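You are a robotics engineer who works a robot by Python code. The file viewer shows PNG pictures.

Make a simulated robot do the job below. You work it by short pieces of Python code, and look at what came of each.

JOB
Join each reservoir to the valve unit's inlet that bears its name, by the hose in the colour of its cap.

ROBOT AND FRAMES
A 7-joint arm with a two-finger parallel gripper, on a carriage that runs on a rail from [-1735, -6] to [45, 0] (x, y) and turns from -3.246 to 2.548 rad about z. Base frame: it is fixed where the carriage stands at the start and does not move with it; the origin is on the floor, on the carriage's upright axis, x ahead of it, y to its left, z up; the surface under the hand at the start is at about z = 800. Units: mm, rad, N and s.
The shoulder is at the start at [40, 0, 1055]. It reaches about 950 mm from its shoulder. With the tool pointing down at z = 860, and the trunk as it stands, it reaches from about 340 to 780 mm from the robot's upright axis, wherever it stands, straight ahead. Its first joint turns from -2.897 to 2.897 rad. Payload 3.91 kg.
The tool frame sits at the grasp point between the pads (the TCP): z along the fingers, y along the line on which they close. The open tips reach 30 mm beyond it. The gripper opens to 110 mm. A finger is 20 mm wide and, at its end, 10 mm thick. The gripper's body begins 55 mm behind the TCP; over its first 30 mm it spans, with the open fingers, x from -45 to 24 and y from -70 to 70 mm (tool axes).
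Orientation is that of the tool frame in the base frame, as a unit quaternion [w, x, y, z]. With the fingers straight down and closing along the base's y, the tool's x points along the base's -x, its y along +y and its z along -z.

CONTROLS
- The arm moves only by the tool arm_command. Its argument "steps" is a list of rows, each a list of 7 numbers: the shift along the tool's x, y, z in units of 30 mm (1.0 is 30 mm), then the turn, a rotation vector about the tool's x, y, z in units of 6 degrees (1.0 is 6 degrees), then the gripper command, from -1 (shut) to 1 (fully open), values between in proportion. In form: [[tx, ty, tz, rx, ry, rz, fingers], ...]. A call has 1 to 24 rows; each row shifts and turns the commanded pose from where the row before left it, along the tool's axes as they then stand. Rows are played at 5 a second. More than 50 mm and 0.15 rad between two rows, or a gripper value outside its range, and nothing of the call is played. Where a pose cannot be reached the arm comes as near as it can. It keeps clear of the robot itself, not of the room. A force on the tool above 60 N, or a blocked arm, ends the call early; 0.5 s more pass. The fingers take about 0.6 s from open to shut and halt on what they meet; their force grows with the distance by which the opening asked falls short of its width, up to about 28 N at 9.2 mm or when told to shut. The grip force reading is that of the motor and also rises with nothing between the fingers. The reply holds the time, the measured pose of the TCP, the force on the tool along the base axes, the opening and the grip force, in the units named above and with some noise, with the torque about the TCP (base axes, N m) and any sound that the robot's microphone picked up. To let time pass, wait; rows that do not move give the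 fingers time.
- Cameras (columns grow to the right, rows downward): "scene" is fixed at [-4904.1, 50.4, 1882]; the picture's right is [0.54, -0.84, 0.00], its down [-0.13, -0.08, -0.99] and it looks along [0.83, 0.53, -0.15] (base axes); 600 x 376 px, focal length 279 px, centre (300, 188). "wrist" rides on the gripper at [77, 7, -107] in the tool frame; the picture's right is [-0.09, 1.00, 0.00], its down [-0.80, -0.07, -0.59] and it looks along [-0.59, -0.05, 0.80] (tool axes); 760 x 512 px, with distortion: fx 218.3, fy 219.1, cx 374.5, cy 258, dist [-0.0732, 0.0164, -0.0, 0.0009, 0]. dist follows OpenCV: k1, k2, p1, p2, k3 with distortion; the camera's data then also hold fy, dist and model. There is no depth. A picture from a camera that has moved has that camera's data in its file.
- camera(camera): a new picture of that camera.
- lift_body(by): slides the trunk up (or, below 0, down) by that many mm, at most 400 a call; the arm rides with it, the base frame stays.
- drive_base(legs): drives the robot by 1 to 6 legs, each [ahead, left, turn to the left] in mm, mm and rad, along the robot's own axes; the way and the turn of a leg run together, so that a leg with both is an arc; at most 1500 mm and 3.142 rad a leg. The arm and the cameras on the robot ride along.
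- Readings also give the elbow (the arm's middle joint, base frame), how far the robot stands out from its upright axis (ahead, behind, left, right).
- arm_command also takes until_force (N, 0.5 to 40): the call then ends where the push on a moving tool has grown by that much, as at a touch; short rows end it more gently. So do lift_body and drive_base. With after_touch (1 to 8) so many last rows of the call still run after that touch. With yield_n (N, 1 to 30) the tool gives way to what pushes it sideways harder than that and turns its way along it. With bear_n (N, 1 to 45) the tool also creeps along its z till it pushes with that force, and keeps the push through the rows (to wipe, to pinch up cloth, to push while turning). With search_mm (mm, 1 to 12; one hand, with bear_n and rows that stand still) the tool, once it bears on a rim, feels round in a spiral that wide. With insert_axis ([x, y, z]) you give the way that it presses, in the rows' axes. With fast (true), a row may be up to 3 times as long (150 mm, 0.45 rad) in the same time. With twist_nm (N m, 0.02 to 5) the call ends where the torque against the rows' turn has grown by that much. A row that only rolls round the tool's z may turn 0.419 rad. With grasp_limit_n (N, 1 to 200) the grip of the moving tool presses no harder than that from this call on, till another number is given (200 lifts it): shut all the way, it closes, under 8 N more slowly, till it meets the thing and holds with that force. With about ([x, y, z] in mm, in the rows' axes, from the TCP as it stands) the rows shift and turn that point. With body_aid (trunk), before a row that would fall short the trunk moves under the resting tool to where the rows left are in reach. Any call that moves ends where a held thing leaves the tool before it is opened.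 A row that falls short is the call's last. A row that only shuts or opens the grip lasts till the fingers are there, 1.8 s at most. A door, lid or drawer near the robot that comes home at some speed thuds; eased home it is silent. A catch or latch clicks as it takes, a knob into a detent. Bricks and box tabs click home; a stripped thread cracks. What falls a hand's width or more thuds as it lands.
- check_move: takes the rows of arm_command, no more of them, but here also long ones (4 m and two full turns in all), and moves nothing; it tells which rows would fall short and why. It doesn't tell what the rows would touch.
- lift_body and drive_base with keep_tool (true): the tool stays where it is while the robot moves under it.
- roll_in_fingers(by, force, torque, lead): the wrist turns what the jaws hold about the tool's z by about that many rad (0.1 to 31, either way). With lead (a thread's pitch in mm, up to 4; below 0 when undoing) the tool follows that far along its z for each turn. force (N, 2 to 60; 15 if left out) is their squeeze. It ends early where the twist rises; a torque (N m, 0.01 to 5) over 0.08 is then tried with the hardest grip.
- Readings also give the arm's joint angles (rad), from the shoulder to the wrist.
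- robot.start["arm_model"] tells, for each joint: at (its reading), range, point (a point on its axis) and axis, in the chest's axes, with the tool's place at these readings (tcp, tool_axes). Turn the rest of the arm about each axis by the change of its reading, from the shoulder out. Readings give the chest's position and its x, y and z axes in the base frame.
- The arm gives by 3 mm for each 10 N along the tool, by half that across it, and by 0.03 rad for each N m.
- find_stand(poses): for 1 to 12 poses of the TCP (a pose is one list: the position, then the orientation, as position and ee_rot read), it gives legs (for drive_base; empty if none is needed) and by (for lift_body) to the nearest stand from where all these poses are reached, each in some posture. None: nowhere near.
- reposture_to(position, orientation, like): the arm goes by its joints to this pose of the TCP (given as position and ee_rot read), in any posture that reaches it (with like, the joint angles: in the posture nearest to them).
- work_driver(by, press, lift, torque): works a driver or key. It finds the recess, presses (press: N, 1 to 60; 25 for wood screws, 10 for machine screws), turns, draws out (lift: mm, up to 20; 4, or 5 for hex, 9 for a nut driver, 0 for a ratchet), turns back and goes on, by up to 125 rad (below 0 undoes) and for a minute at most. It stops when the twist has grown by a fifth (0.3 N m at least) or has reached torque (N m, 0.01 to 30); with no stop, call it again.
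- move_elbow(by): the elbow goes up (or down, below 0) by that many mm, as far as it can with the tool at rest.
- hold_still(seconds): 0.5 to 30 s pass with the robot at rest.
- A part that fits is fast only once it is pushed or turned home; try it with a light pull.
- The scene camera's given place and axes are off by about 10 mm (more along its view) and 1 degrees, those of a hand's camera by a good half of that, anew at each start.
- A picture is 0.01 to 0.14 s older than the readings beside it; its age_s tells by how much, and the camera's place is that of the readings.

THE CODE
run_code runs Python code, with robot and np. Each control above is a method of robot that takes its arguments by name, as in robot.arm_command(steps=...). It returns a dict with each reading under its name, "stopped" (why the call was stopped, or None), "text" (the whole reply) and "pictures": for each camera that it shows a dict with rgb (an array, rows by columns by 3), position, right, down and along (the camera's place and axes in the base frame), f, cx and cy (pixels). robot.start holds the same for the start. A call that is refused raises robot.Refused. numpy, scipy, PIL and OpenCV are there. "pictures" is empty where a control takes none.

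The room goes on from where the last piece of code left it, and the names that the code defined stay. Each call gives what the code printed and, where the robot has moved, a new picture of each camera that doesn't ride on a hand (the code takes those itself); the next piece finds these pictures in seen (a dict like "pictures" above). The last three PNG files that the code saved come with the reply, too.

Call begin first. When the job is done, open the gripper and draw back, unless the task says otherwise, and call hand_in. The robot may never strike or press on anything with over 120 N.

Request:
begin()

```text
The code runs in /workdir/runs/start0.
clock: 0.0
position: [-9.6, -392.4, 1146.7]
ee_rot: [0.0, 0.0, 1.0, 0.0]
wrist_force: [-0.3, 0.0, 1.3]
ft_torque: [0.01, 0.02, 0.02]
grip_width: 109.9
grasp_force: 0.1
joint angles: [1.747, 0.012, 0.051, 1.892, 0.0, 1.237, -1.696]
elbow: [35.2, -43.7, 1437.3]
trunk travel left (down, up): [-500.0, 90.0]
robot x, y, heading: [0.9, -0.0, -0.001]
stands out: [256.0, 1945.0, 220.0, 462.0]
chest position: [-0.3, 0.1, 1055.4]
chest axes: [[1.0, 0.0, 0.0], [0.0, 1.0, 0.0], [0.0, 0.0, 1.0]]
at 0 s; pictures: scene
```

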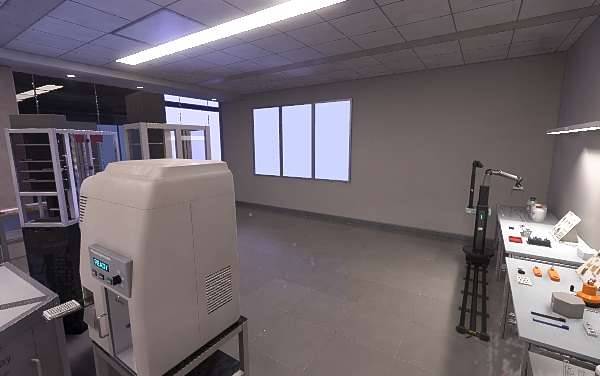

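```python
from PIL import Image
import json
print({k:(v if k!='pictures' else None) for k,v in robot.start.items()})
r=robot.camera(camera='wrist')
print(r['text'])
p=r['pictures']['wrist']
print({k:v for k,v in p.items() if k!='rgb'})
Image.fromarray(p['rgb']).resize((1520,1024),Image.LANCZOS).save('w.png')
s=robot.start['pictures']['scene']['rgb']
Image.fromarray(s[140:376,440:600]).resize((800,1180),Image.LANCZOS).save('s.png')
```

```text
{'stopped': None, 'text': 'clock: 0.0\nposition: [-9.6, -392.4, 1146.7]\nee_rot: [0.0, 0.0, 1.0, 0.0]\nwrist_force: [-0.3, 0.0, 1.3]\nft_torque: [0.01, 0.02, 0.02]\ngrip_width: 109.9\ngrasp_force: 0.1\njoint angles: [1.747, 0.012, 0.051, 1.892, 0.0, 1.237, -1.696]\nelbow: [35.2, -43.7, 1437.3]\ntrunk travel left (down, up): [-500.0, 90.0]\nrobot x, y, heading: [0.9, -0.0, -0.001]\nstands out: [256.0, 1945.0, 220.0, 462.0]\nchest position: [-0.3, 0.1, 1055.4]\nchest axes: [[1.0, 0.0, 0.0], [0.0, 1.0, 0.0], [0.0, 0.0, 1.0]]', 'clock': 0.0, 'position': [-9.6, -392.4, 1146.7], 'ee_rot': [0.0, 0.0, 1.0, 0.0], 'wrist_force': [-0.3, 0.0, 1.3], 'ft_torque': [0.01, 0.02, 0.02], 'grip_width': 109.9, 'grasp_force': 0.1, 'joint angles': [1.747, 0.012, 0.051, 1.892, 0.0, 1.237, -1.696], 'elbow': [35.2, -43.7, 1437.3], 'trunk travel left (down, up)': [-500.0, 90.0], 'robot x, y, heading': [0.9, -0.0, -0.001], 'stands out': [256.0, 1945.0, 220.0, 462.0], 'chest position': [-0.3, 0.1, 1055.4], 'chest axes': [[1.0, 0.0, 0.0], [0.0, 1.0, 0.0], [0.0, 0.0, 1.0]], 'pictures': None, 'arm_model': {'at': [1.74725, 0.01152, 0.05061, 1.89264, -0.0007, 1.23761, -1.69646], 'range': [[-2.86234, 2.86234], [-1.46608, 2.05949], [-2.56563, 2.56563], [0.03491, 2.56563], [-2.86234, 2.86234], [-2.00713, 2.00713], [-3.00197, 3.00197]], 'point': [[40.0, 0.0, -160.0], [40.0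, 0.0, 0.0], [39.8, -1.3, 114.0], [34.5, -41.8, 379.5], [19.3, -162.0, 377.6], [-9.8, -391.6, 297.5], [-9.8, -391.6, 227.5]], 'axis': [[0.0, 0.0, -1.0], [0.9845, -0.1756, 0.0], [-0.002, -0.0113, 0.9999], [0.9921, -0.1256, 0.0006], [-0.1185, -0.9375, -0.3271], [0.9921, -0.1254, -0.0001], [-0.0001, 0.0, -1.0]], 'slides': [False, False, False, False, False, False, False], 'tcp': [-9.8, -391.5, 92.5], 'tool_axes': [[-1.0, 0.0001, 0.0001], [0.0001, 1.0, 0.0], [-0.0001, 0.0, -1.0]]}}
taken
{'position': array([ -87.2, -384.5, 1254.6]), 'right': array([ 0.0881,  0.9961, -0.001 ]), 'down': array([ 0.8002, -0.0701,  0.5956]), 'along': array([ 0.5932, -0.0532, -0.8033]), 'f': 218.3, 'cx': 374.5, 'cy': 258.0, 'fy': 219.1, 'dist': array([-0.0732,  0.0164, -0.    ,  0.0009,  0.    ]), 'model': 'radial', 'age_s': 0.113}
at 0 s; pictures: w.png, s.png
```

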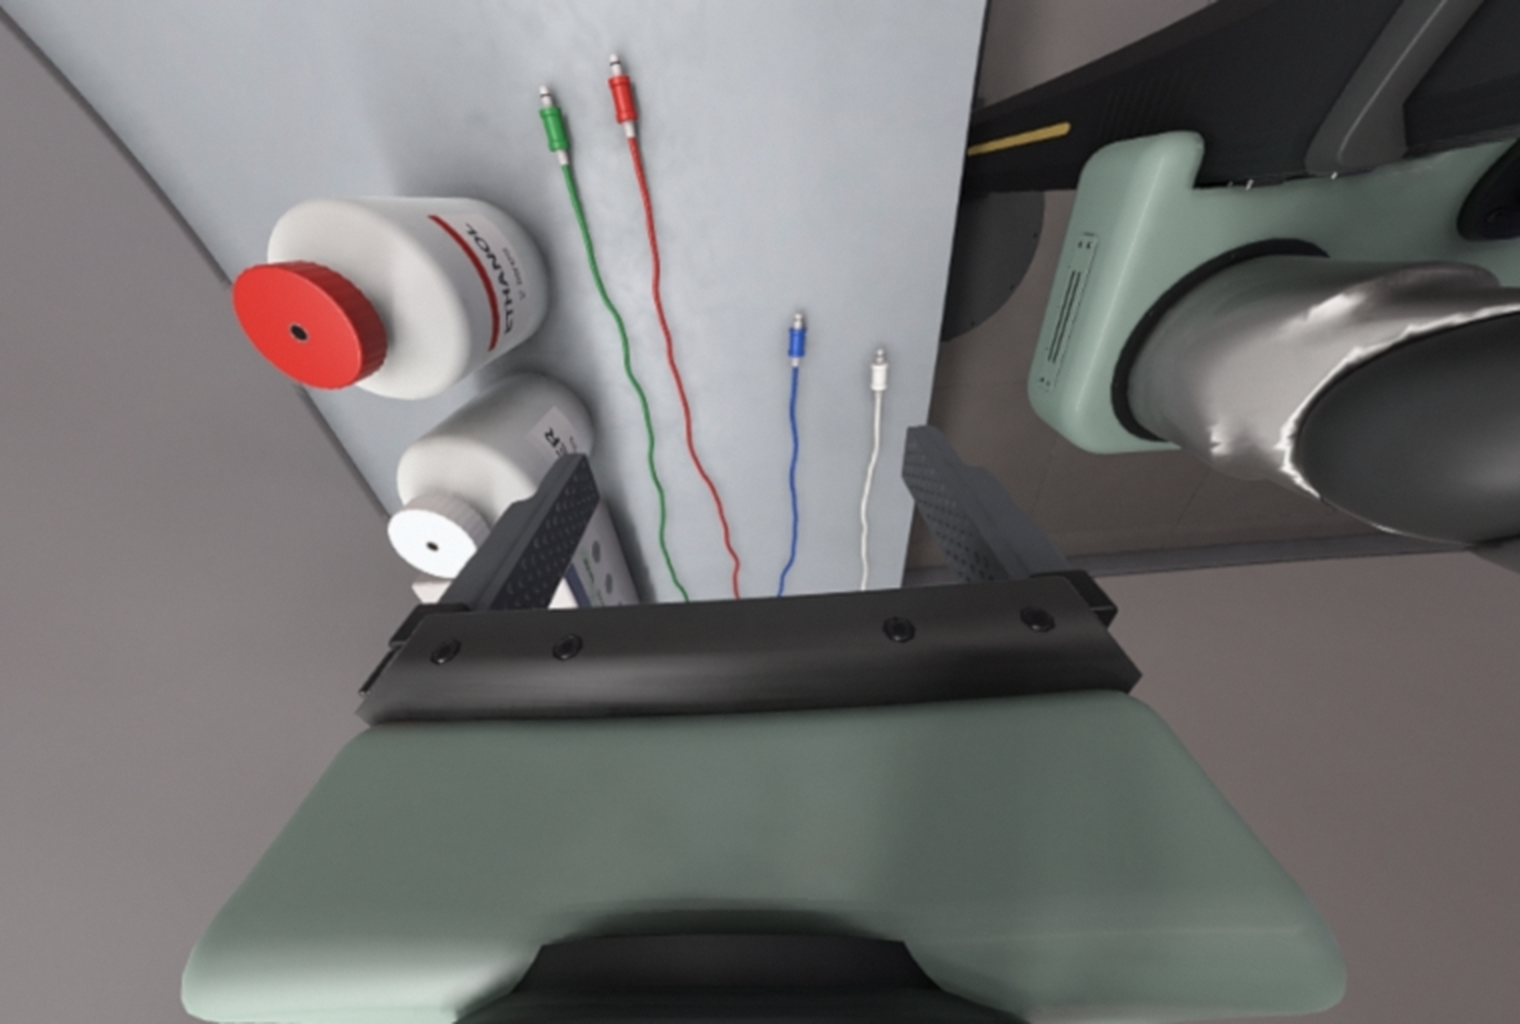

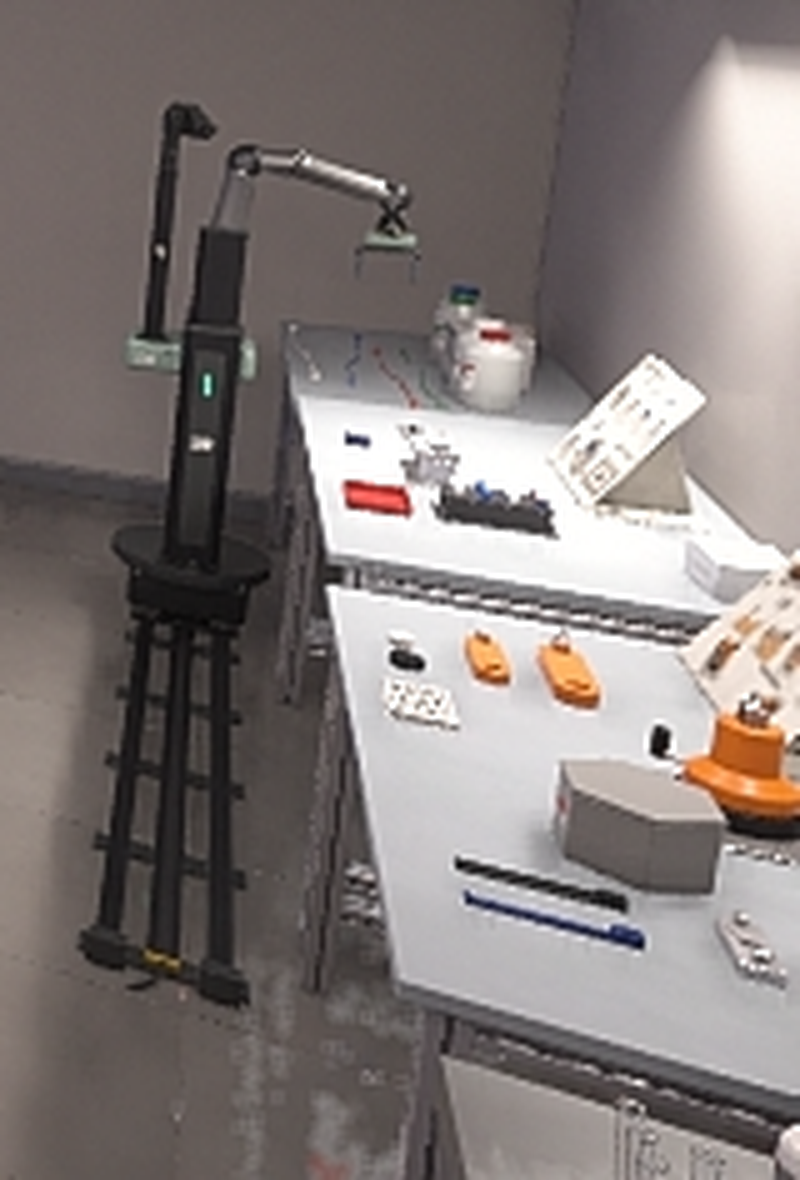

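```python
import cv2
from scipy.spatial.transform import Rotation as Rot
S={'last':robot.start,'grip':1.0}
def q2R(q): return Rot.from_quat([q[1],q[2],q[3],q[0]]).as_matrix()
def R2q(R):
    q=Rot.from_matrix(R).as_quat(); return [q[3],q[0],q[1],q[2]]
def upd(r):
    if 'position' in r: S['last']=r
    return r
def pose():
    r=S['last']; return np.array(r['position'],float),q2R(r['ee_rot'])
def brief(r):
    print('pos',r['position'],'q',r['ee_rot'],'F',r['wrist_force'],'T',r['ft_torque'],'w',r['grip_width'],r['grasp_force'],'stop',r['stopped'],'j',r['joint angles'])
    known=('clock','position','ee_rot','wrist_force','ft_torque','grip_width','grasp_force','joint angles','elbow','trunk travel','robot x','stands out','chest ')
    for l in r['text'].split('\n'):
        if not l.startswith(known): print('  >>',l)
def rows_to(p0,R0,p1,R1,g,step=40,ang=0.12):
    rv=Rot.from_matrix(R0.T@R1).as_rotvec()
    n=int(max(1,np.ceil(np.linalg.norm(p1-p0)/step),np.ceil(np.linalg.norm(rv)/ang)))
    rows=[];R=R0.copy();d=(p1-p0)/n
    for i in range(n):
        t=R.T@d
        rows.append(list(t/30)+list(rv/n/np.radians(6))+[g])
        R=R@Rot.from_rotvec(rv/n).as_matrix()
    return [[float(x) for x in r] for r in rows]
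def move(p1=None,R1=None,g=None,step=40,ang=0.12,v=True,check=False,**kw):
    p0,R0=pose()
    p1=p0 if p1 is None else np.array(p1,float)
    R1=R0 if R1 is None else R1
    if g is not None: S['grip']=g
    rows=rows_to(p0,R0,p1,R1,S['grip'],step,ang)
    if check:
        r=robot.check_move(steps=rows_to(p0,R0,p1,R1,S['grip'],max(step,np.linalg.norm(p1-p0)/20),max(ang,0.16))); print(r['text']); return r
    for i in range(0,len(rows),24):
        r=upd(robot.arm_command(steps=rows[i:i+24],**kw))
        if r['stopped']: break
    if v: brief(r)
    return r
R0=q2R([0,0,1,0])
def RR(yaw=0,tilt=0,roll=0):
    # yaw about base z (deg), then tilt about tool y, roll about tool x
    return Rot.from_euler('z',yaw,degrees=True).as_matrix()@R0@Rot.from_euler('y',tilt,degrees=True).as_matrix()@Rot.from_euler('x',roll,degrees=True).as_matrix()
P={}
def shot(name,save=True,scale=2):
    r=robot.camera(camera='wrist'); p=r['pictures']['wrist']
    p['tp'],p['tR']=pose()
    P[name]=p
    if save: Image.fromarray(p['rgb']).resize((760*scale,512*scale),Image.LANCZOS).save(name+'.png')
    return p
def crop(name,x0,y0,x1,y1,sc=6,out=None,grid=True):
    im=Image.fromarray(P[name]['rgb'][y0:y1,x0:x1]).resize(((x1-x0)*sc,(y1-y0)*sc),Image.BICUBIC)
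    a=np.array(im)
    if grid:
        st=10 if (x1-x0)<=160 else 20
        for x in range((x0+st-1)//st*st,x1,st):
            X=int((x-x0+.5)*sc); cv2.line(a,(X,0),(X,8),(255,255,0),1); cv2.putText(a,str(x),(X-12,20),0,.38,(255,255,0),1)
        for y in range((y0+st-1)//st*st,y1,st):
            Y=int((y-y0+.5)*sc); cv2.line(a,(0,Y),(8,Y),(255,255,0),1); cv2.putText(a,str(y),(10,Y+4),0,.38,(255,255,0),1)
    Image.fromarray(a).save((out or name+'_c')+'.png')
def K(p): return np.array([[p['f'],0,p['cx']],[0,p['fy'],p['cy']],[0,0,1]])
def camR(p): return np.array([p['right'],p['down'],p['along']]).T
def ray(name,u,v):
    p=P[name]
    x=cv2.undistortPointsIter(np.array([[[u,v]]],float),K(p),np.array(p['dist']),None,None,(3,100,1e-9))[0,0]
    d=camR(p)@np.array([x[0],x[1],1]); return np.array(p['position'],float),d/np.linalg.norm(d)
def onz(name,u,v,z):
    o,d=ray(name,u,v); return o+d*(z-o[2])/d[2]
def proj(name,X):
    p=P[name]; X=np.atleast_2d(np.array(X,float))
    c=(X-p['position'])@camR(p)
    return cv2.projectPoints(c,np.zeros(3),np.zeros(3),K(p),np.array(p['dist']))[0][:,0]
def tri(obs):
    A=np.zeros((3,3));b=np.zeros(3)
    for n,u,v in obs:
        o,d=ray(n,u,v);M=np.eye(3)-np.outer(d,d);A+=M;b+=M@o
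    X=np.linalg.solve(A,b)
    return X.round(1),[(proj(n,X)[0]-[u,v]).round(1).tolist() for n,u,v in obs]
np.set_printoptions(suppress=True,precision=3)
shot('a0',save=False)
for nm,(u,v) in dict(green=(277,64),red=(311,49),blue=(398,171),white=(439,187)).items(): print(nm,onz('a0',u,v,806))
print(onz('a0',149,166,1000))
print(RR(0,30))
move([150,-420,1200],RR(0,25),check=True)
```

```text
green [-154.371 -536.478  806.   ]
red [-166.273 -477.47   806.   ]
blue [  33.764 -348.644  806.   ]
white [  72.975 -264.218  806.   ]
[ -55.837 -653.704 1000.   ]
[[-0.866  0.    -0.5  ]
 [ 0.     1.     0.   ]
 [ 0.5    0.    -0.866]]
every row is in reach
at 0 s; pictures: scene
```

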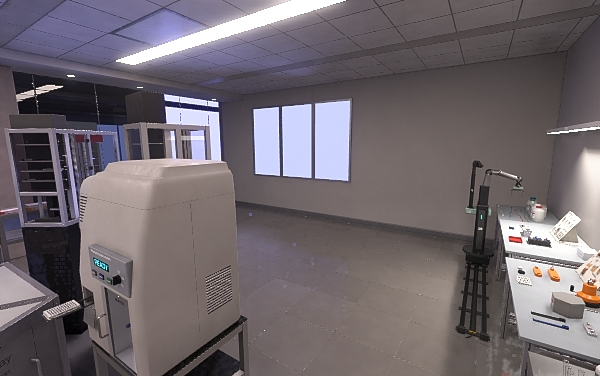

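```python
move([230,-420,1200],RR(0,20))
shot('a1')
```

```text
pos [227.9, -420.4, 1201.9] q [-0.173, 0.002, 0.985, -0.001] F [-0.4, 0.2, -0.2] T [0.01, -0.04, 0.05] w 109.9 0.2 stop None j [1.3, 0.267, 0.356, 1.477, -0.374, 1.623, -0.92]
  >> joints allow a turn about the tool's z of: [4.014, -2.094]
at 2 s; pictures: scene, a1.png
```

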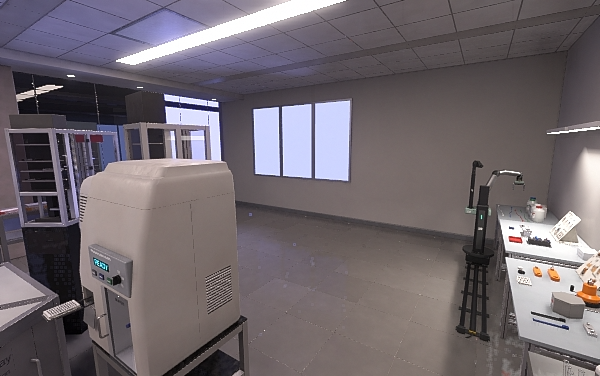

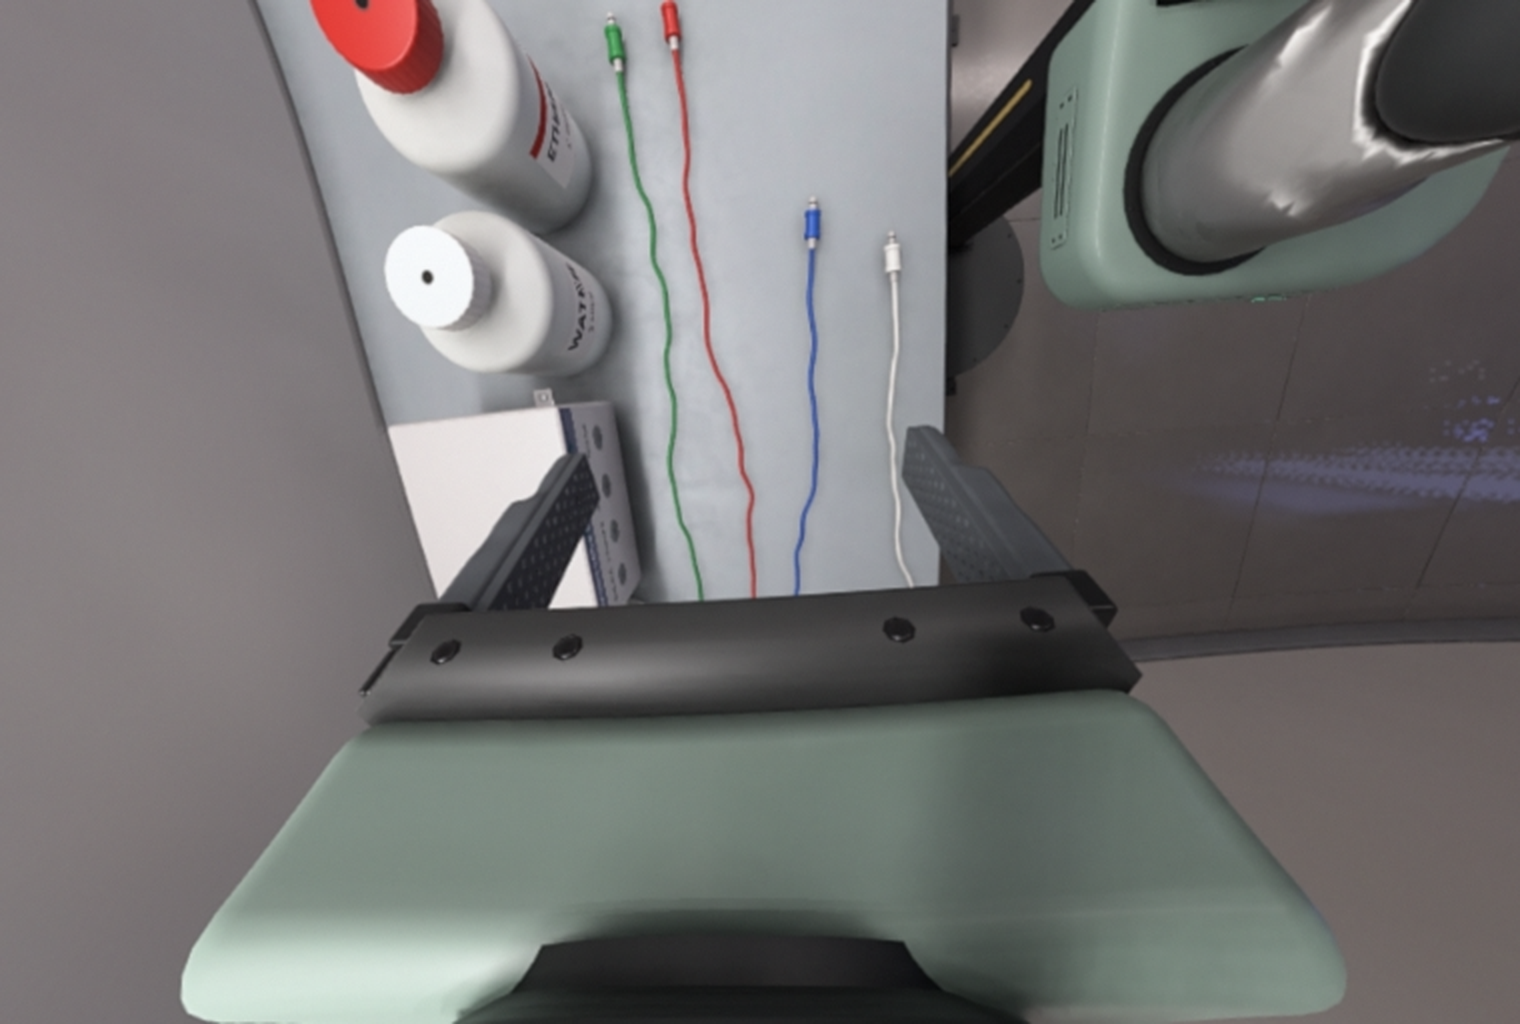

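```python
move([560,-420,1200],RR(0,10),check=True)
move([560,-420,1200],RR(0,10))
shot('a2')
```

```text
would fall short: row 8, 9 (row 8: joint 6 at its end (1 is at the shoulder); short by 22.0 mm and 0.017 rad; no clear posture reaches the last pose from here; it does with the tool turned by [-0.367, -0.367, 0.07] rad about the base axes; with body_aid the robot looks for a place from which the rows are in reach)
pos [503.2, -416.3, 1199.0] q [-0.104, -0.002, 0.995, 0.0] F [-0.4, -0.2, 0.0] T [-0.03, 0.02, -0.04] w 109.9 0.1 stop None j [0.721, 0.902, 0.157, 0.382, -0.269, 2.021, -0.716]
  >> out of reach, approached as far as the arm can: row 8 (row 8: joint 6 at its end (1 is at the shoulder); short by 22.0 mm and 0.017 rad)
  >> joints allow a turn about the tool's z of: [3.84, -2.269]
at 4 s; pictures: scene, a2.png
```

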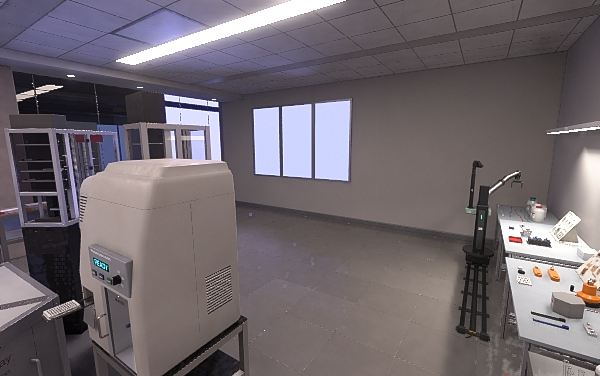

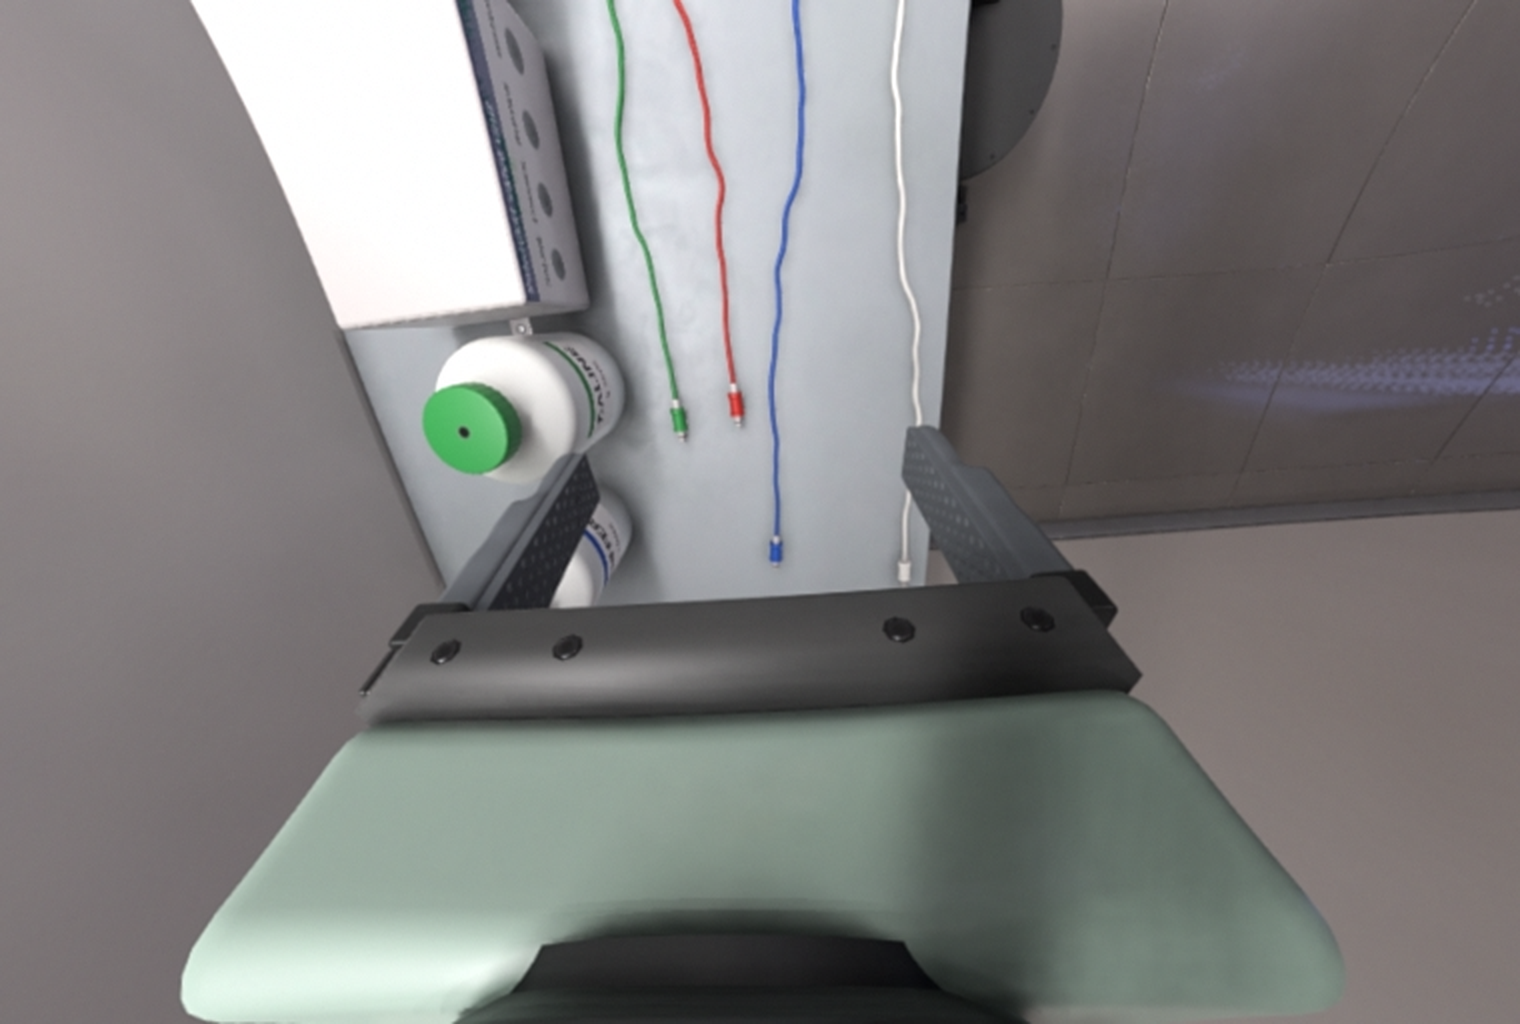

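```python
print('green L',tri([('a0',277,64),('a1',307.5,21)]))
print('red L',tri([('a0',311.5,49),('a1',335.5,11)]))
print('blue L',tri([('a0',398,171),('a1',406,112)]))
print('white L',tri([('a0',439,187),('a1',446,129)]))
print('water port',tri([('a0',216,273),('a1',213.3,138)]))
print('eth port',tri([('a0',149,166),('a1',181,0)]))
for nm,(u,v) in dict(green=(339.5,210),red=(368,202),blue=(387.5,275),white=(452,285)).items(): print(nm,onz('a2',u,v,806))
print('unit bottom corners',onz('a2',294,153,800),onz('a1',306,201,800))
print('unit top corner',onz('a2',264,151,950),onz('a2',171,164,950),onz('a1',278,204,950),onz('a1',195,213,950))
print('saline',onz('a2',231.5,216,1000))
print('edge',onz('a2',475,150,800),onz('a1',472,100,800),onz('a1',170,130,800),onz('a2',200,240,800))
```

```text
green L (array([-152.5, -532. ,  817.4]), [[0.4, 0.0], [-0.3, -0.1]])
red L (array([-165. , -475.1,  812.3]), [[0.2, 0.0], [-0.2, 0.0]])
blue L (array([  31.4, -348.9,  815.1]), [[0.2, 0.0], [-0.2, 0.0]])
white L (array([  70.7, -265.5,  812.6]), [[0.2, 0.0], [-0.2, 0.1]])
water port (array([  94.9, -637.1, 1017.3]), [[0.2, -0.1], [-0.2, -0.1]])
eth port (array([ -57.6, -636.3, 1015.6]), [[0.8, -0.0], [-0.8, -0.5]])
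green [ 550.768 -511.423  806.   ]
red [ 537.726 -442.246  806.   ]
blue [ 733.5   -408.278  806.   ]
white [ 778.052 -233.196  806.   ]
unit bottom corners [ 417.494 -595.786  800.   ] [ 192.936 -594.56   800.   ]
unit top corner [ 418.229 -590.071  950.   ] [ 418.553 -757.206  950.   ] [ 192.606 -593.605  950.   ] [ 191.364 -756.506  950.   ]
saline [ 505.841 -643.077 1000.   ]
edge [ 443.715 -200.117  800.   ] [  14.458 -204.646  800.   ] [  -4.084 -897.804  800.   ] [ 596.372 -901.616  800.   ]
at 4 s; pictures: none, as the robot has not moved
```

```python
move([300,-400,1150],RR(0,0))
move([300,-400,1120],RR(-90,0))
r=move([305,-450,960],RR(-90,-45),check=True)
if 'every row' in r['text']:
    move([305,-450,960],RR(-90,-45))
    shot('u1')
```

```text
pos [299.9, -400.4, 1148.2] q [0.004, 0.001, 1.0, 0.0] F [-0.4, -0.7, 0.1] T [0.03, 0.02, 0.0] w 109.9 0.0 stop None j [1.117, 0.222, 0.143, 1.63, -0.024, 1.286, -0.969]
  >> joints allow a turn about the tool's z of: [4.014, -2.094]
pos [299.6, -400.8, 1122.6] q [-0.001, 0.707, 0.708, -0.002] F [-0.5, -1.2, -0.2] T [-0.03, -0.01, 0.02] w 109.9 0.2 stop None j [0.93, 0.241, -0.075, 1.681, 0.016, 1.222, 0.562]
  >> joints allow a turn about the tool's z of: [2.443, -3.665]
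every row is in reach
pos [304.9, -449.9, 956.3] q [0.269, 0.652, 0.655, -0.269] F [0.6, -0.4, -0.2] T [0.04, -0.02, 0.02] w 109.9 0.0 stop None j [-0.105, 0.826, -1.218, 2.185, -1.395, -0.206, 2.302]
  >> joints allow a turn about the tool's z of: [3.665, -5.76]
at 11 s; pictures: scene, u1.png
```

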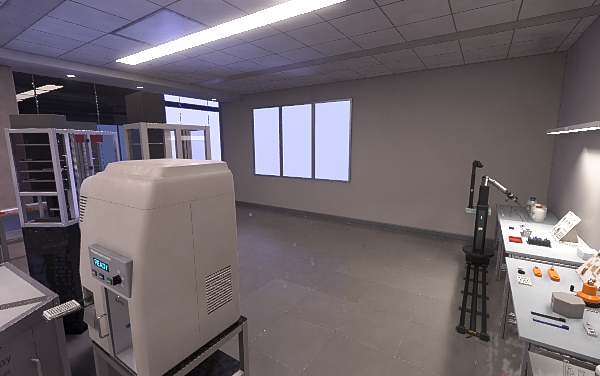

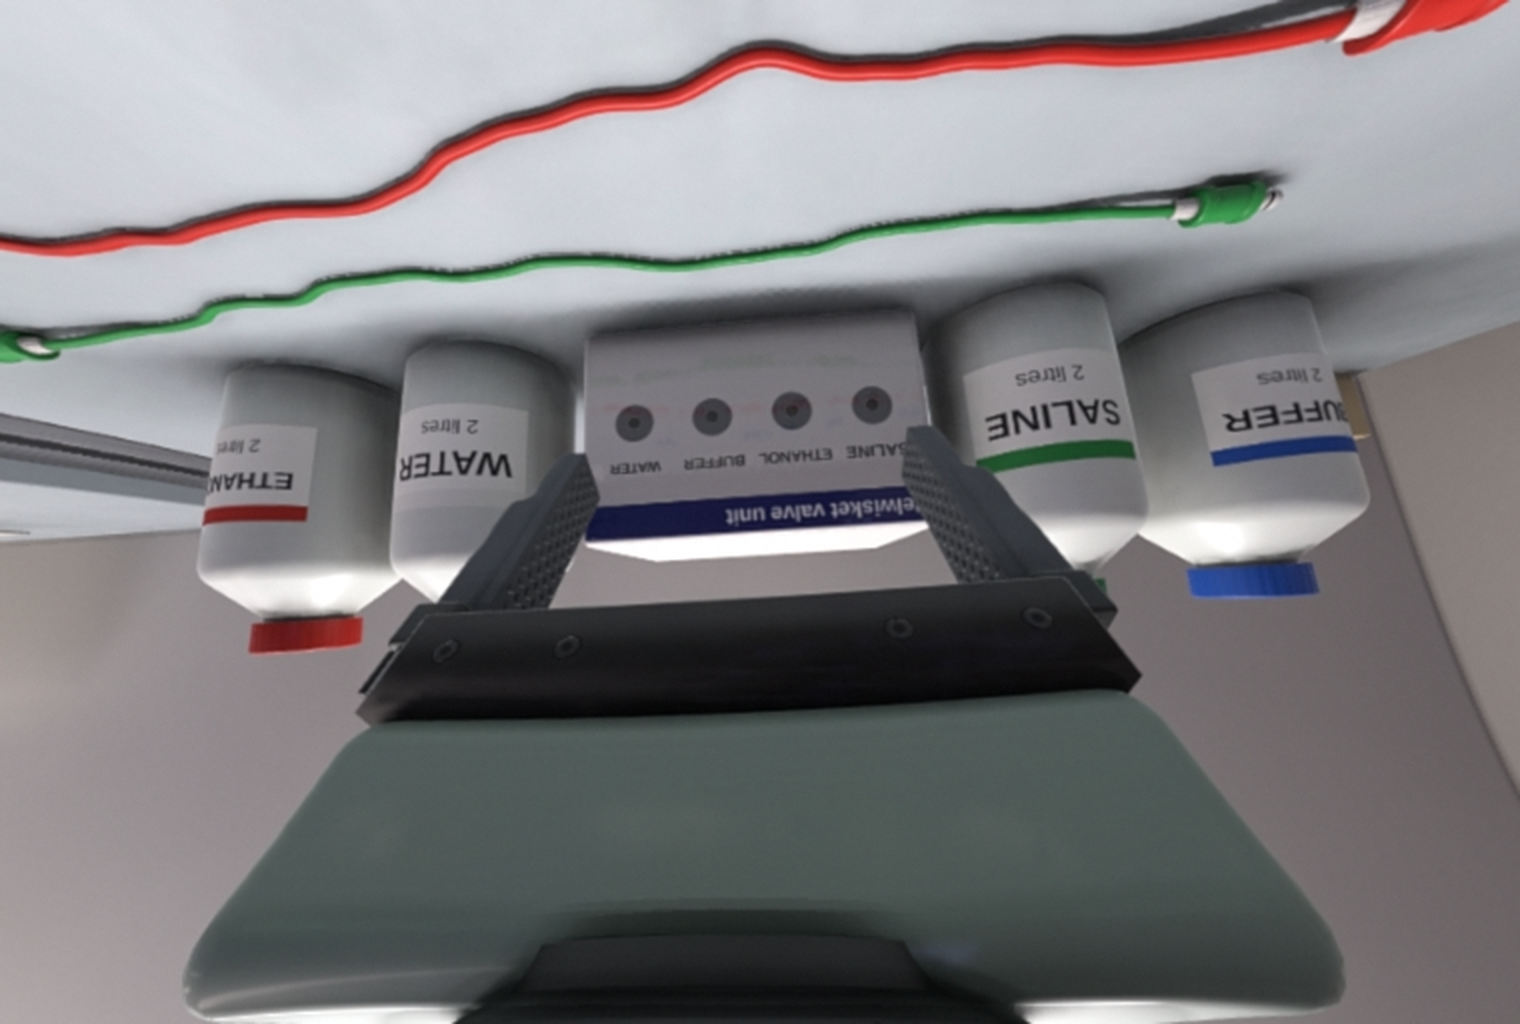

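```python
def settle(): return upd(robot.hold_still(seconds=0.5))
settle(); shot('u1',save=False)
move([305,-520,900],RR(-90,-40)); settle(); shot('u2')
move([240,-500,920],RR(-70,-40)); settle(); shot('u3',save=False)
move([370,-500,920],RR(-110,-35)); settle(); shot('u4',save=False)
move([305,-500,960],RR(-90,-15)); settle(); shot('u5',save=False)
im=np.vstack([np.hstack([P['u3']['rgb'],P['u4']['rgb']]),np.hstack([P['u5']['rgb'],P['u1']['rgb']])])
Image.fromarray(im).save('m.png')
```

```text
pos [304.5, -518.6, 898.8] q [0.243, 0.666, 0.663, -0.241] F [-0.4, 0.8, 0.4] T [0.01, -0.04, -0.02] w 109.9 0.0 stop None j [0.169, 0.979, -1.077, 1.979, -1.429, -0.321, 2.361]
  >> joints allow a turn about the tool's z of: [3.84, -5.76]
pos [242.0, -499.7, 921.9] q [0.28, 0.54, 0.769, -0.196] F [0.2, -0.3, -0.2] T [0.05, 0.02, -0.01] w 109.9 0.0 stop None j [0.216, 0.955, -1.236, 2.183, -1.084, -0.745, 1.597]
  >> joints allow a turn about the tool's z of: [5.236, -5.236]
pos [370.0, -500.6, 918.2] q [0.172, 0.78, 0.549, -0.247] F [0.2, 0.1, 0.4] T [-0.01, -0.03, -0.01] w 109.9 0.0 stop None j [0.637, 0.689, -0.237, 1.728, -0.757, 0.59, 1.726]
  >> joints allow a turn about the tool's z of: [2.618, -5.061]
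pos [306.0, -500.2, 960.2] q [0.095, 0.699, 0.702, -0.094] F [0.2, 0.1, -0.2] T [0.0, 0.03, 0.02] w 109.9 0.0 stop None j [1.213, 0.532, 0.232, 1.765, -0.417, 0.667, 0.846]
  >> joints allow a turn about the tool's z of: [3.316, -4.363]
at 20 s; pictures: scene, u2.png, m.png
```

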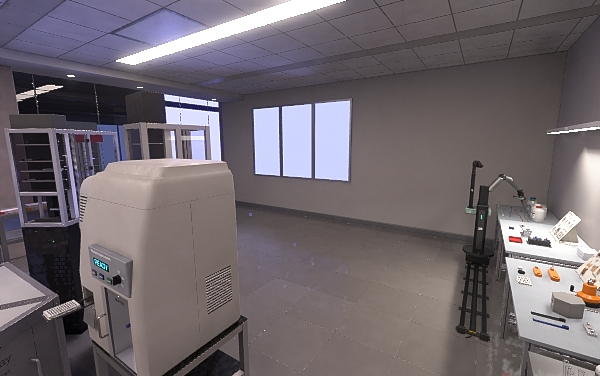

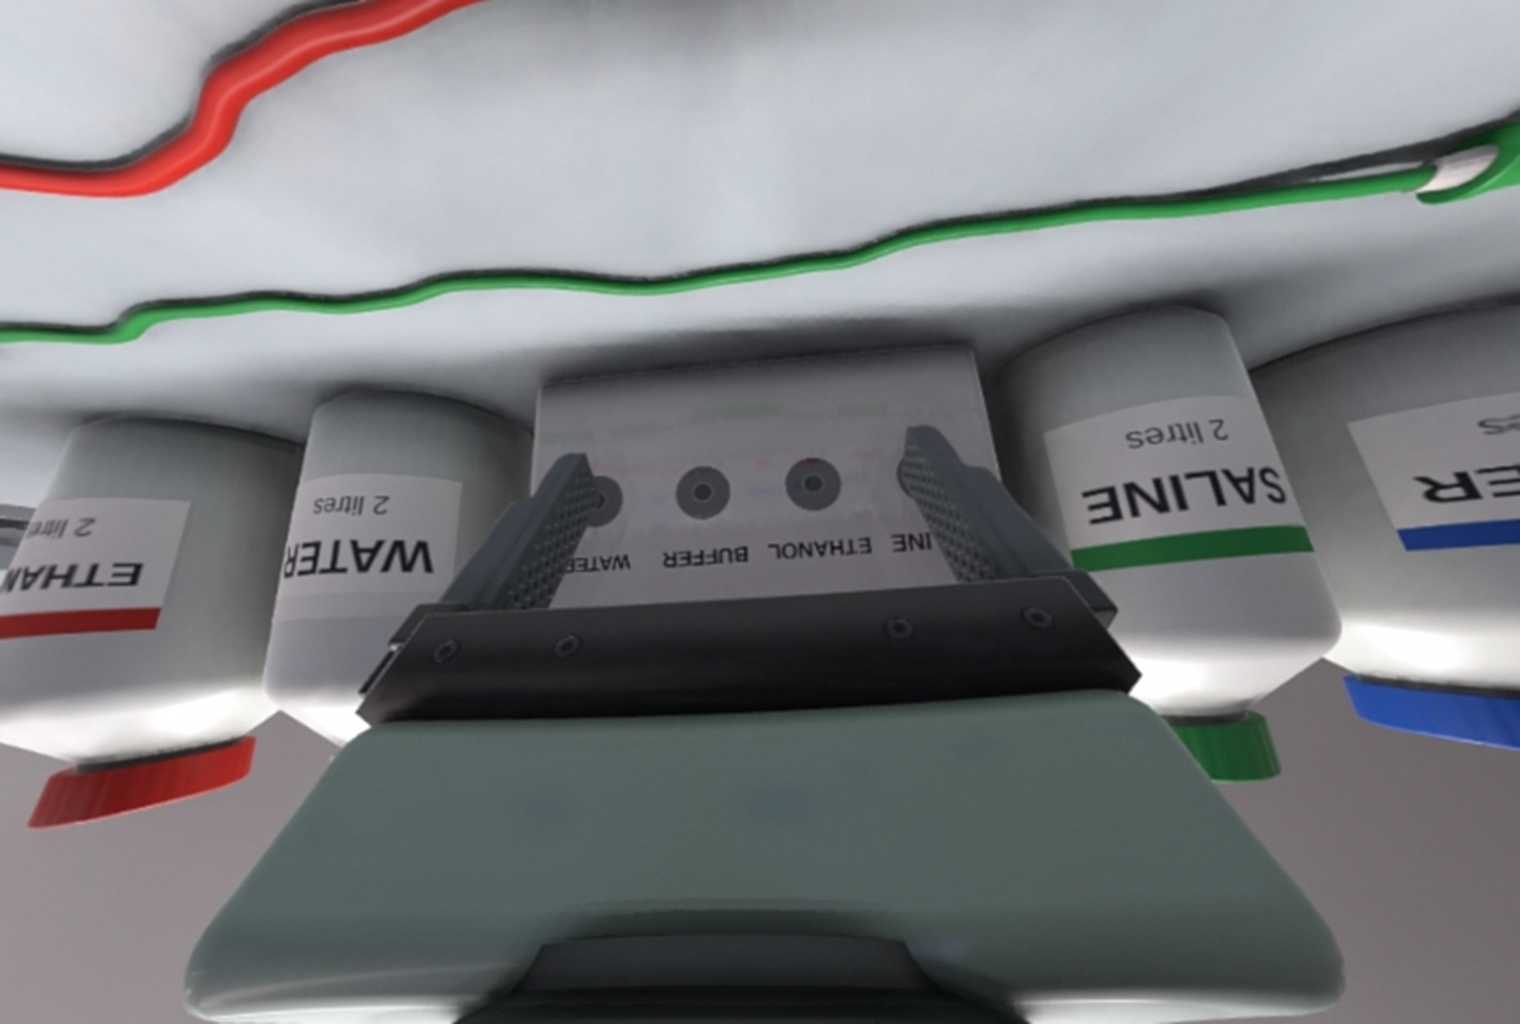

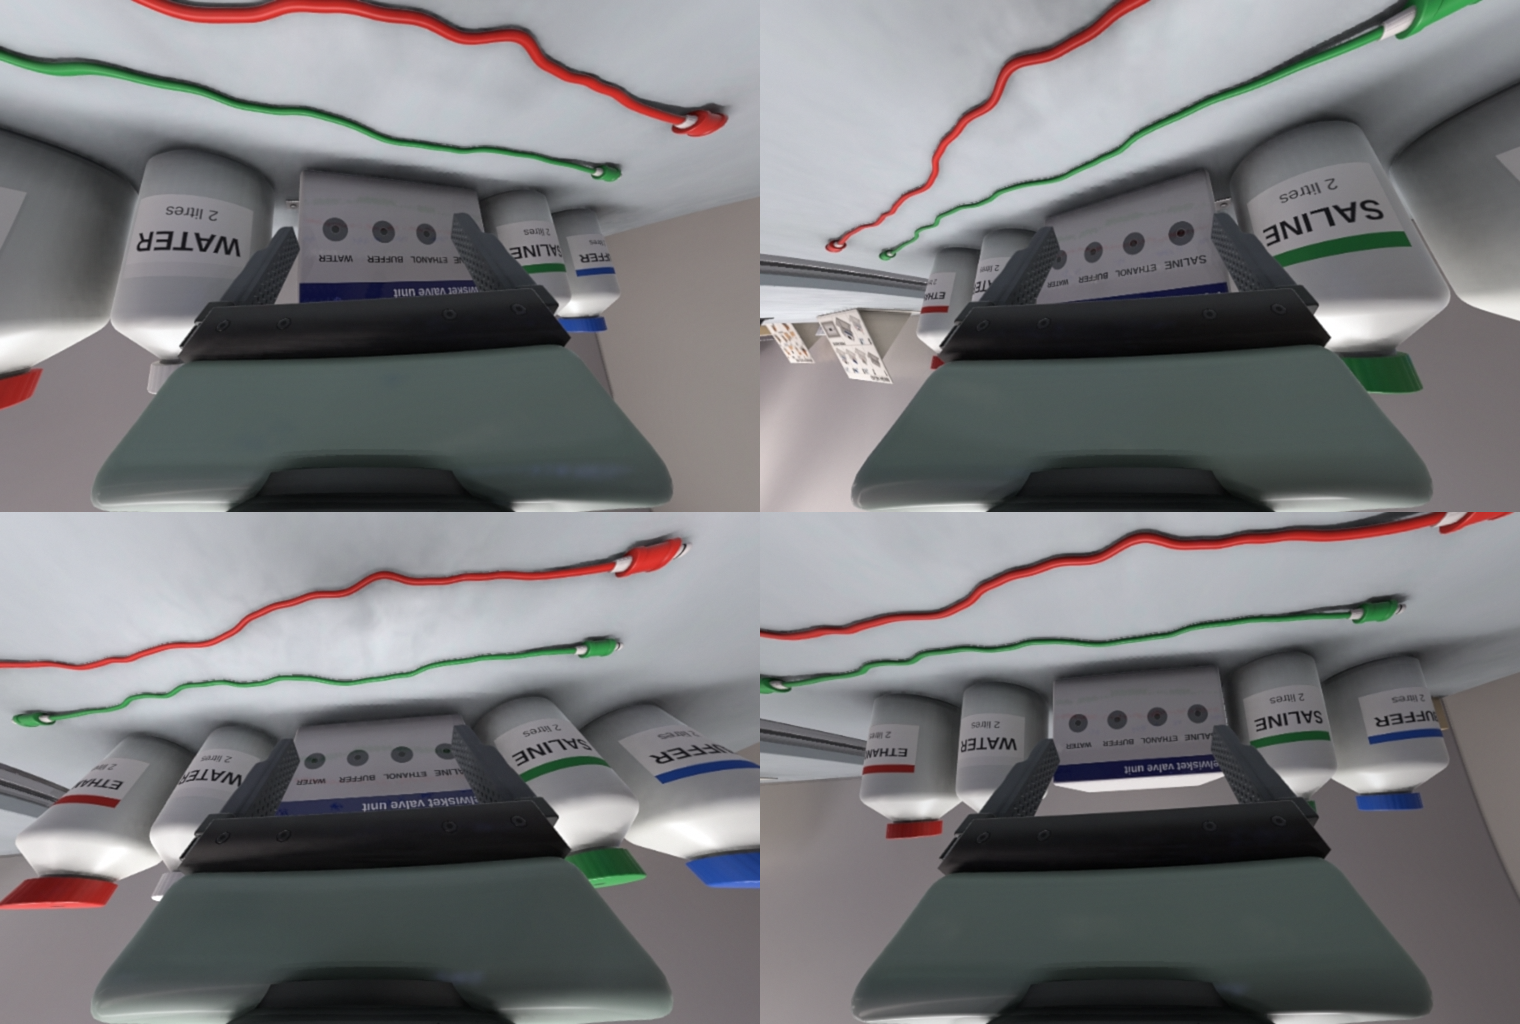

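```python
guess={'u1':{'W':(317,211),'B':(356,208),'E':(396,205),'S':(436,202)},
'u2':{'B':(351,246),'E':(406,242)},
'u3':{'W':(335,229),'B':(384,231),'E':(426,233)},
'u4':{'B':(333,252),'E':(373,243),'S':(421,233)},
'u5':{'W':(314,249),'B':(357,245),'E':(401,242)}}
def disc(name,u,v,rad=18):
    sc=6
    x0,y0=int(u-rad),int(v-rad)
    g=cv2.cvtColor(P[name]['rgb'][y0:y0+2*rad+1,x0:x0+2*rad+1],cv2.COLOR_RGB2GRAY).astype(np.float32)
    g=cv2.resize(g,None,fx=sc,fy=sc,interpolation=cv2.INTER_CUBIC)
    c=np.array([(u-x0+.5)*sc-.5,(v-y0+.5)*sc-.5])
    pts=[]
    from scipy.ndimage import map_coordinates,gaussian_filter1d
    for a in np.linspace(0,2*np.pi,60,endpoint=False):
        rr=np.arange(6*sc,(rad-1.5)*sc)
        xs=c[0]+rr*np.cos(a);ys=c[1]+rr*np.sin(a)
        pr=gaussian_filter1d(map_coordinates(g,[ys,xs],order=1),3,order=1)
        i=np.argmax(pr);pts.append([xs[i],ys[i]])
    pts=np.array(pts,np.float32)
    (cx,cy),(a,b),an=cv2.fitEllipse(pts)
    return (cx+.5)/sc-.5+x0,(cy+.5)/sc-.5+y0,a/sc,b/sc
OBS={}
for n,d in guess.items():
    for k,(u,v) in d.items():
        e=disc(n,u,v);print(n,k,np.round(e,1));OBS.setdefault(k,[]).append((n,e[0],e[1]))
for k in OBS: print(k,tri(OBS[k]))
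crop('u2',270,190,490,310,sc=6)
```

```text
u1 W [317.7 210.7  17.9  19.4]
u1 B [356.8 207.4  18.6  19.8]
u1 E [396.8 204.3  18.9  19.9]
u1 S [437.2 201.3  18.9  20.2]
u2 B [351.1 245.9  26.   27.3]
u2 E [406.2 241.7  26.4  27.8]
u3 W [334.8 229.1  23.4  25.5]
u3 B [383.1 231.4  21.   23.8]
u3 E [425.8 233.6  18.5  22.3]
u4 B [333.  251.9  17.2  22. ]
u4 E [373.3 243.1  20.2  23.9]
u4 S [420.8 232.9  23.4  26.3]
u5 W [314.4 248.6  15.2  21.8]
u5 B [357.3 245.5  16.2  21.8]
u5 E [401.5 242.1  16.4  22.1]
W (array([ 225.6, -589.4,  869.7]), [[0.1, 0.1], [-0.1, -0.1], [0.0, -0.1]])
B (array([ 278.5, -589.3,  870.1]), [[0.5, 0.3], [-2.0, -0.7], [0.4, 0.2], [0.4, -0.0], [0.4, 0.1]])
E (array([ 331. , -589.2,  870.1]), [[0.6, 0.3], [-2.1, -0.8], [0.6, 0.2], [0.2, 0.1], [0.4, 0.1]])
S (array([ 383.1, -591. ,  869. ]), [[-0.0, 0.1], [0.0, -0.2]])
at 20 s; pictures: u2_c.png
```

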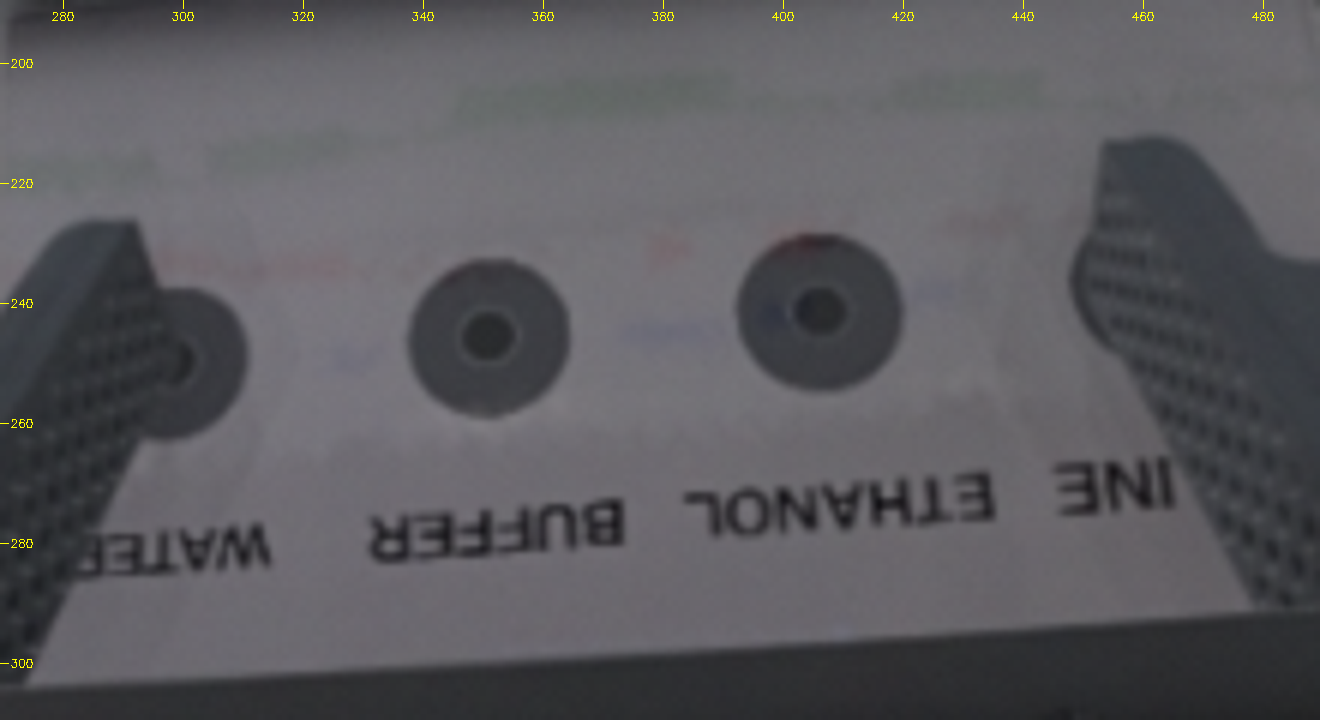

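```python
for i in range(5):
    r=settle(); p=shot('t',save=False)
    tp,tR=pose()
    print(r['position'],r['ee_rot'],r['joint angles'],p['position'],p['right'],p['along'],tR.T@(p['position']-tp))
print(robot.camera(camera='wrist').keys())
move([470,-480,1000],RR(-90,0))
move([545,-480,900],RR(-90,15)); settle(); shot('g1')
crop('g1',300,60,460,200,sc=7)
```

```text
[305.7, -500.2, 960.1] [0.093, 0.7, 0.701, -0.094] [1.211, 0.532, 0.23, 1.765, -0.417, 0.667, 0.85] [ 310.9 -396.7 1043. ] [ 0.996 -0.084  0.022] [-0.052 -0.783 -0.62 ] [  78.125    5.194 -107.15 ]
[305.6, -500.2, 960.1] [0.093, 0.7, 0.701, -0.094] [1.211, 0.532, 0.23, 1.765, -0.417, 0.667, 0.85] [ 310.9 -396.7 1043.1] [ 0.996 -0.084  0.022] [-0.052 -0.783 -0.62 ] [  78.099    5.294 -107.247]
[305.6, -500.2, 960.1] [0.093, 0.7, 0.701, -0.094] [1.211, 0.532, 0.23, 1.765, -0.417, 0.667, 0.85] [ 310.9 -396.7 1043. ] [ 0.996 -0.084  0.022] [-0.052 -0.783 -0.62 ] [  78.125    5.294 -107.15 ]
[305.6, -500.2, 960.1] [0.093, 0.7, 0.701, -0.094] [1.211, 0.532, 0.23, 1.765, -0.417, 0.667, 0.85] [ 310.9 -396.7 1043.1] [ 0.996 -0.083  0.022] [-0.052 -0.783 -0.62 ] [  78.099    5.294 -107.247]
[305.7, -500.2, 960.1] [0.093, 0.7, 0.701, -0.094] [1.211, 0.532, 0.23, 1.765, -0.417, 0.667, 0.85] [ 310.9 -396.7 1043.1] [ 0.996 -0.084  0.022] [-0.052 -0.783 -0.62 ] [  78.099    5.194 -107.247]
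dict_keys(['stopped', 'text', 'taken', 'pictures'])
pos [468.4, -479.5, 1000.6] q [0.001, 0.709, 0.705, 0.001] F [-0.5, -0.4, 0.4] T [0.02, 0.01, -0.01] w 109.9 0.1 stop None j [1.019, 0.801, 0.328, 1.159, -0.248, 1.22, 0.876]
  >> joints allow a turn about the tool's z of: [2.443, -4.189]
pos [545.0, -480.5, 899.4] q [-0.093, 0.701, 0.701, 0.091] F [-0.2, -0.4, 0.0] T [-0.02, -0.04, -0.02] w 109.9 0.2 stop None j [0.894, 1.295, 0.354, 0.476, -0.154, 1.578, 0.822]
  >> joints allow a turn about the tool's z of: [2.269, -3.84]
at 25 s; pictures: scene, g1.png, g1_c.png
```

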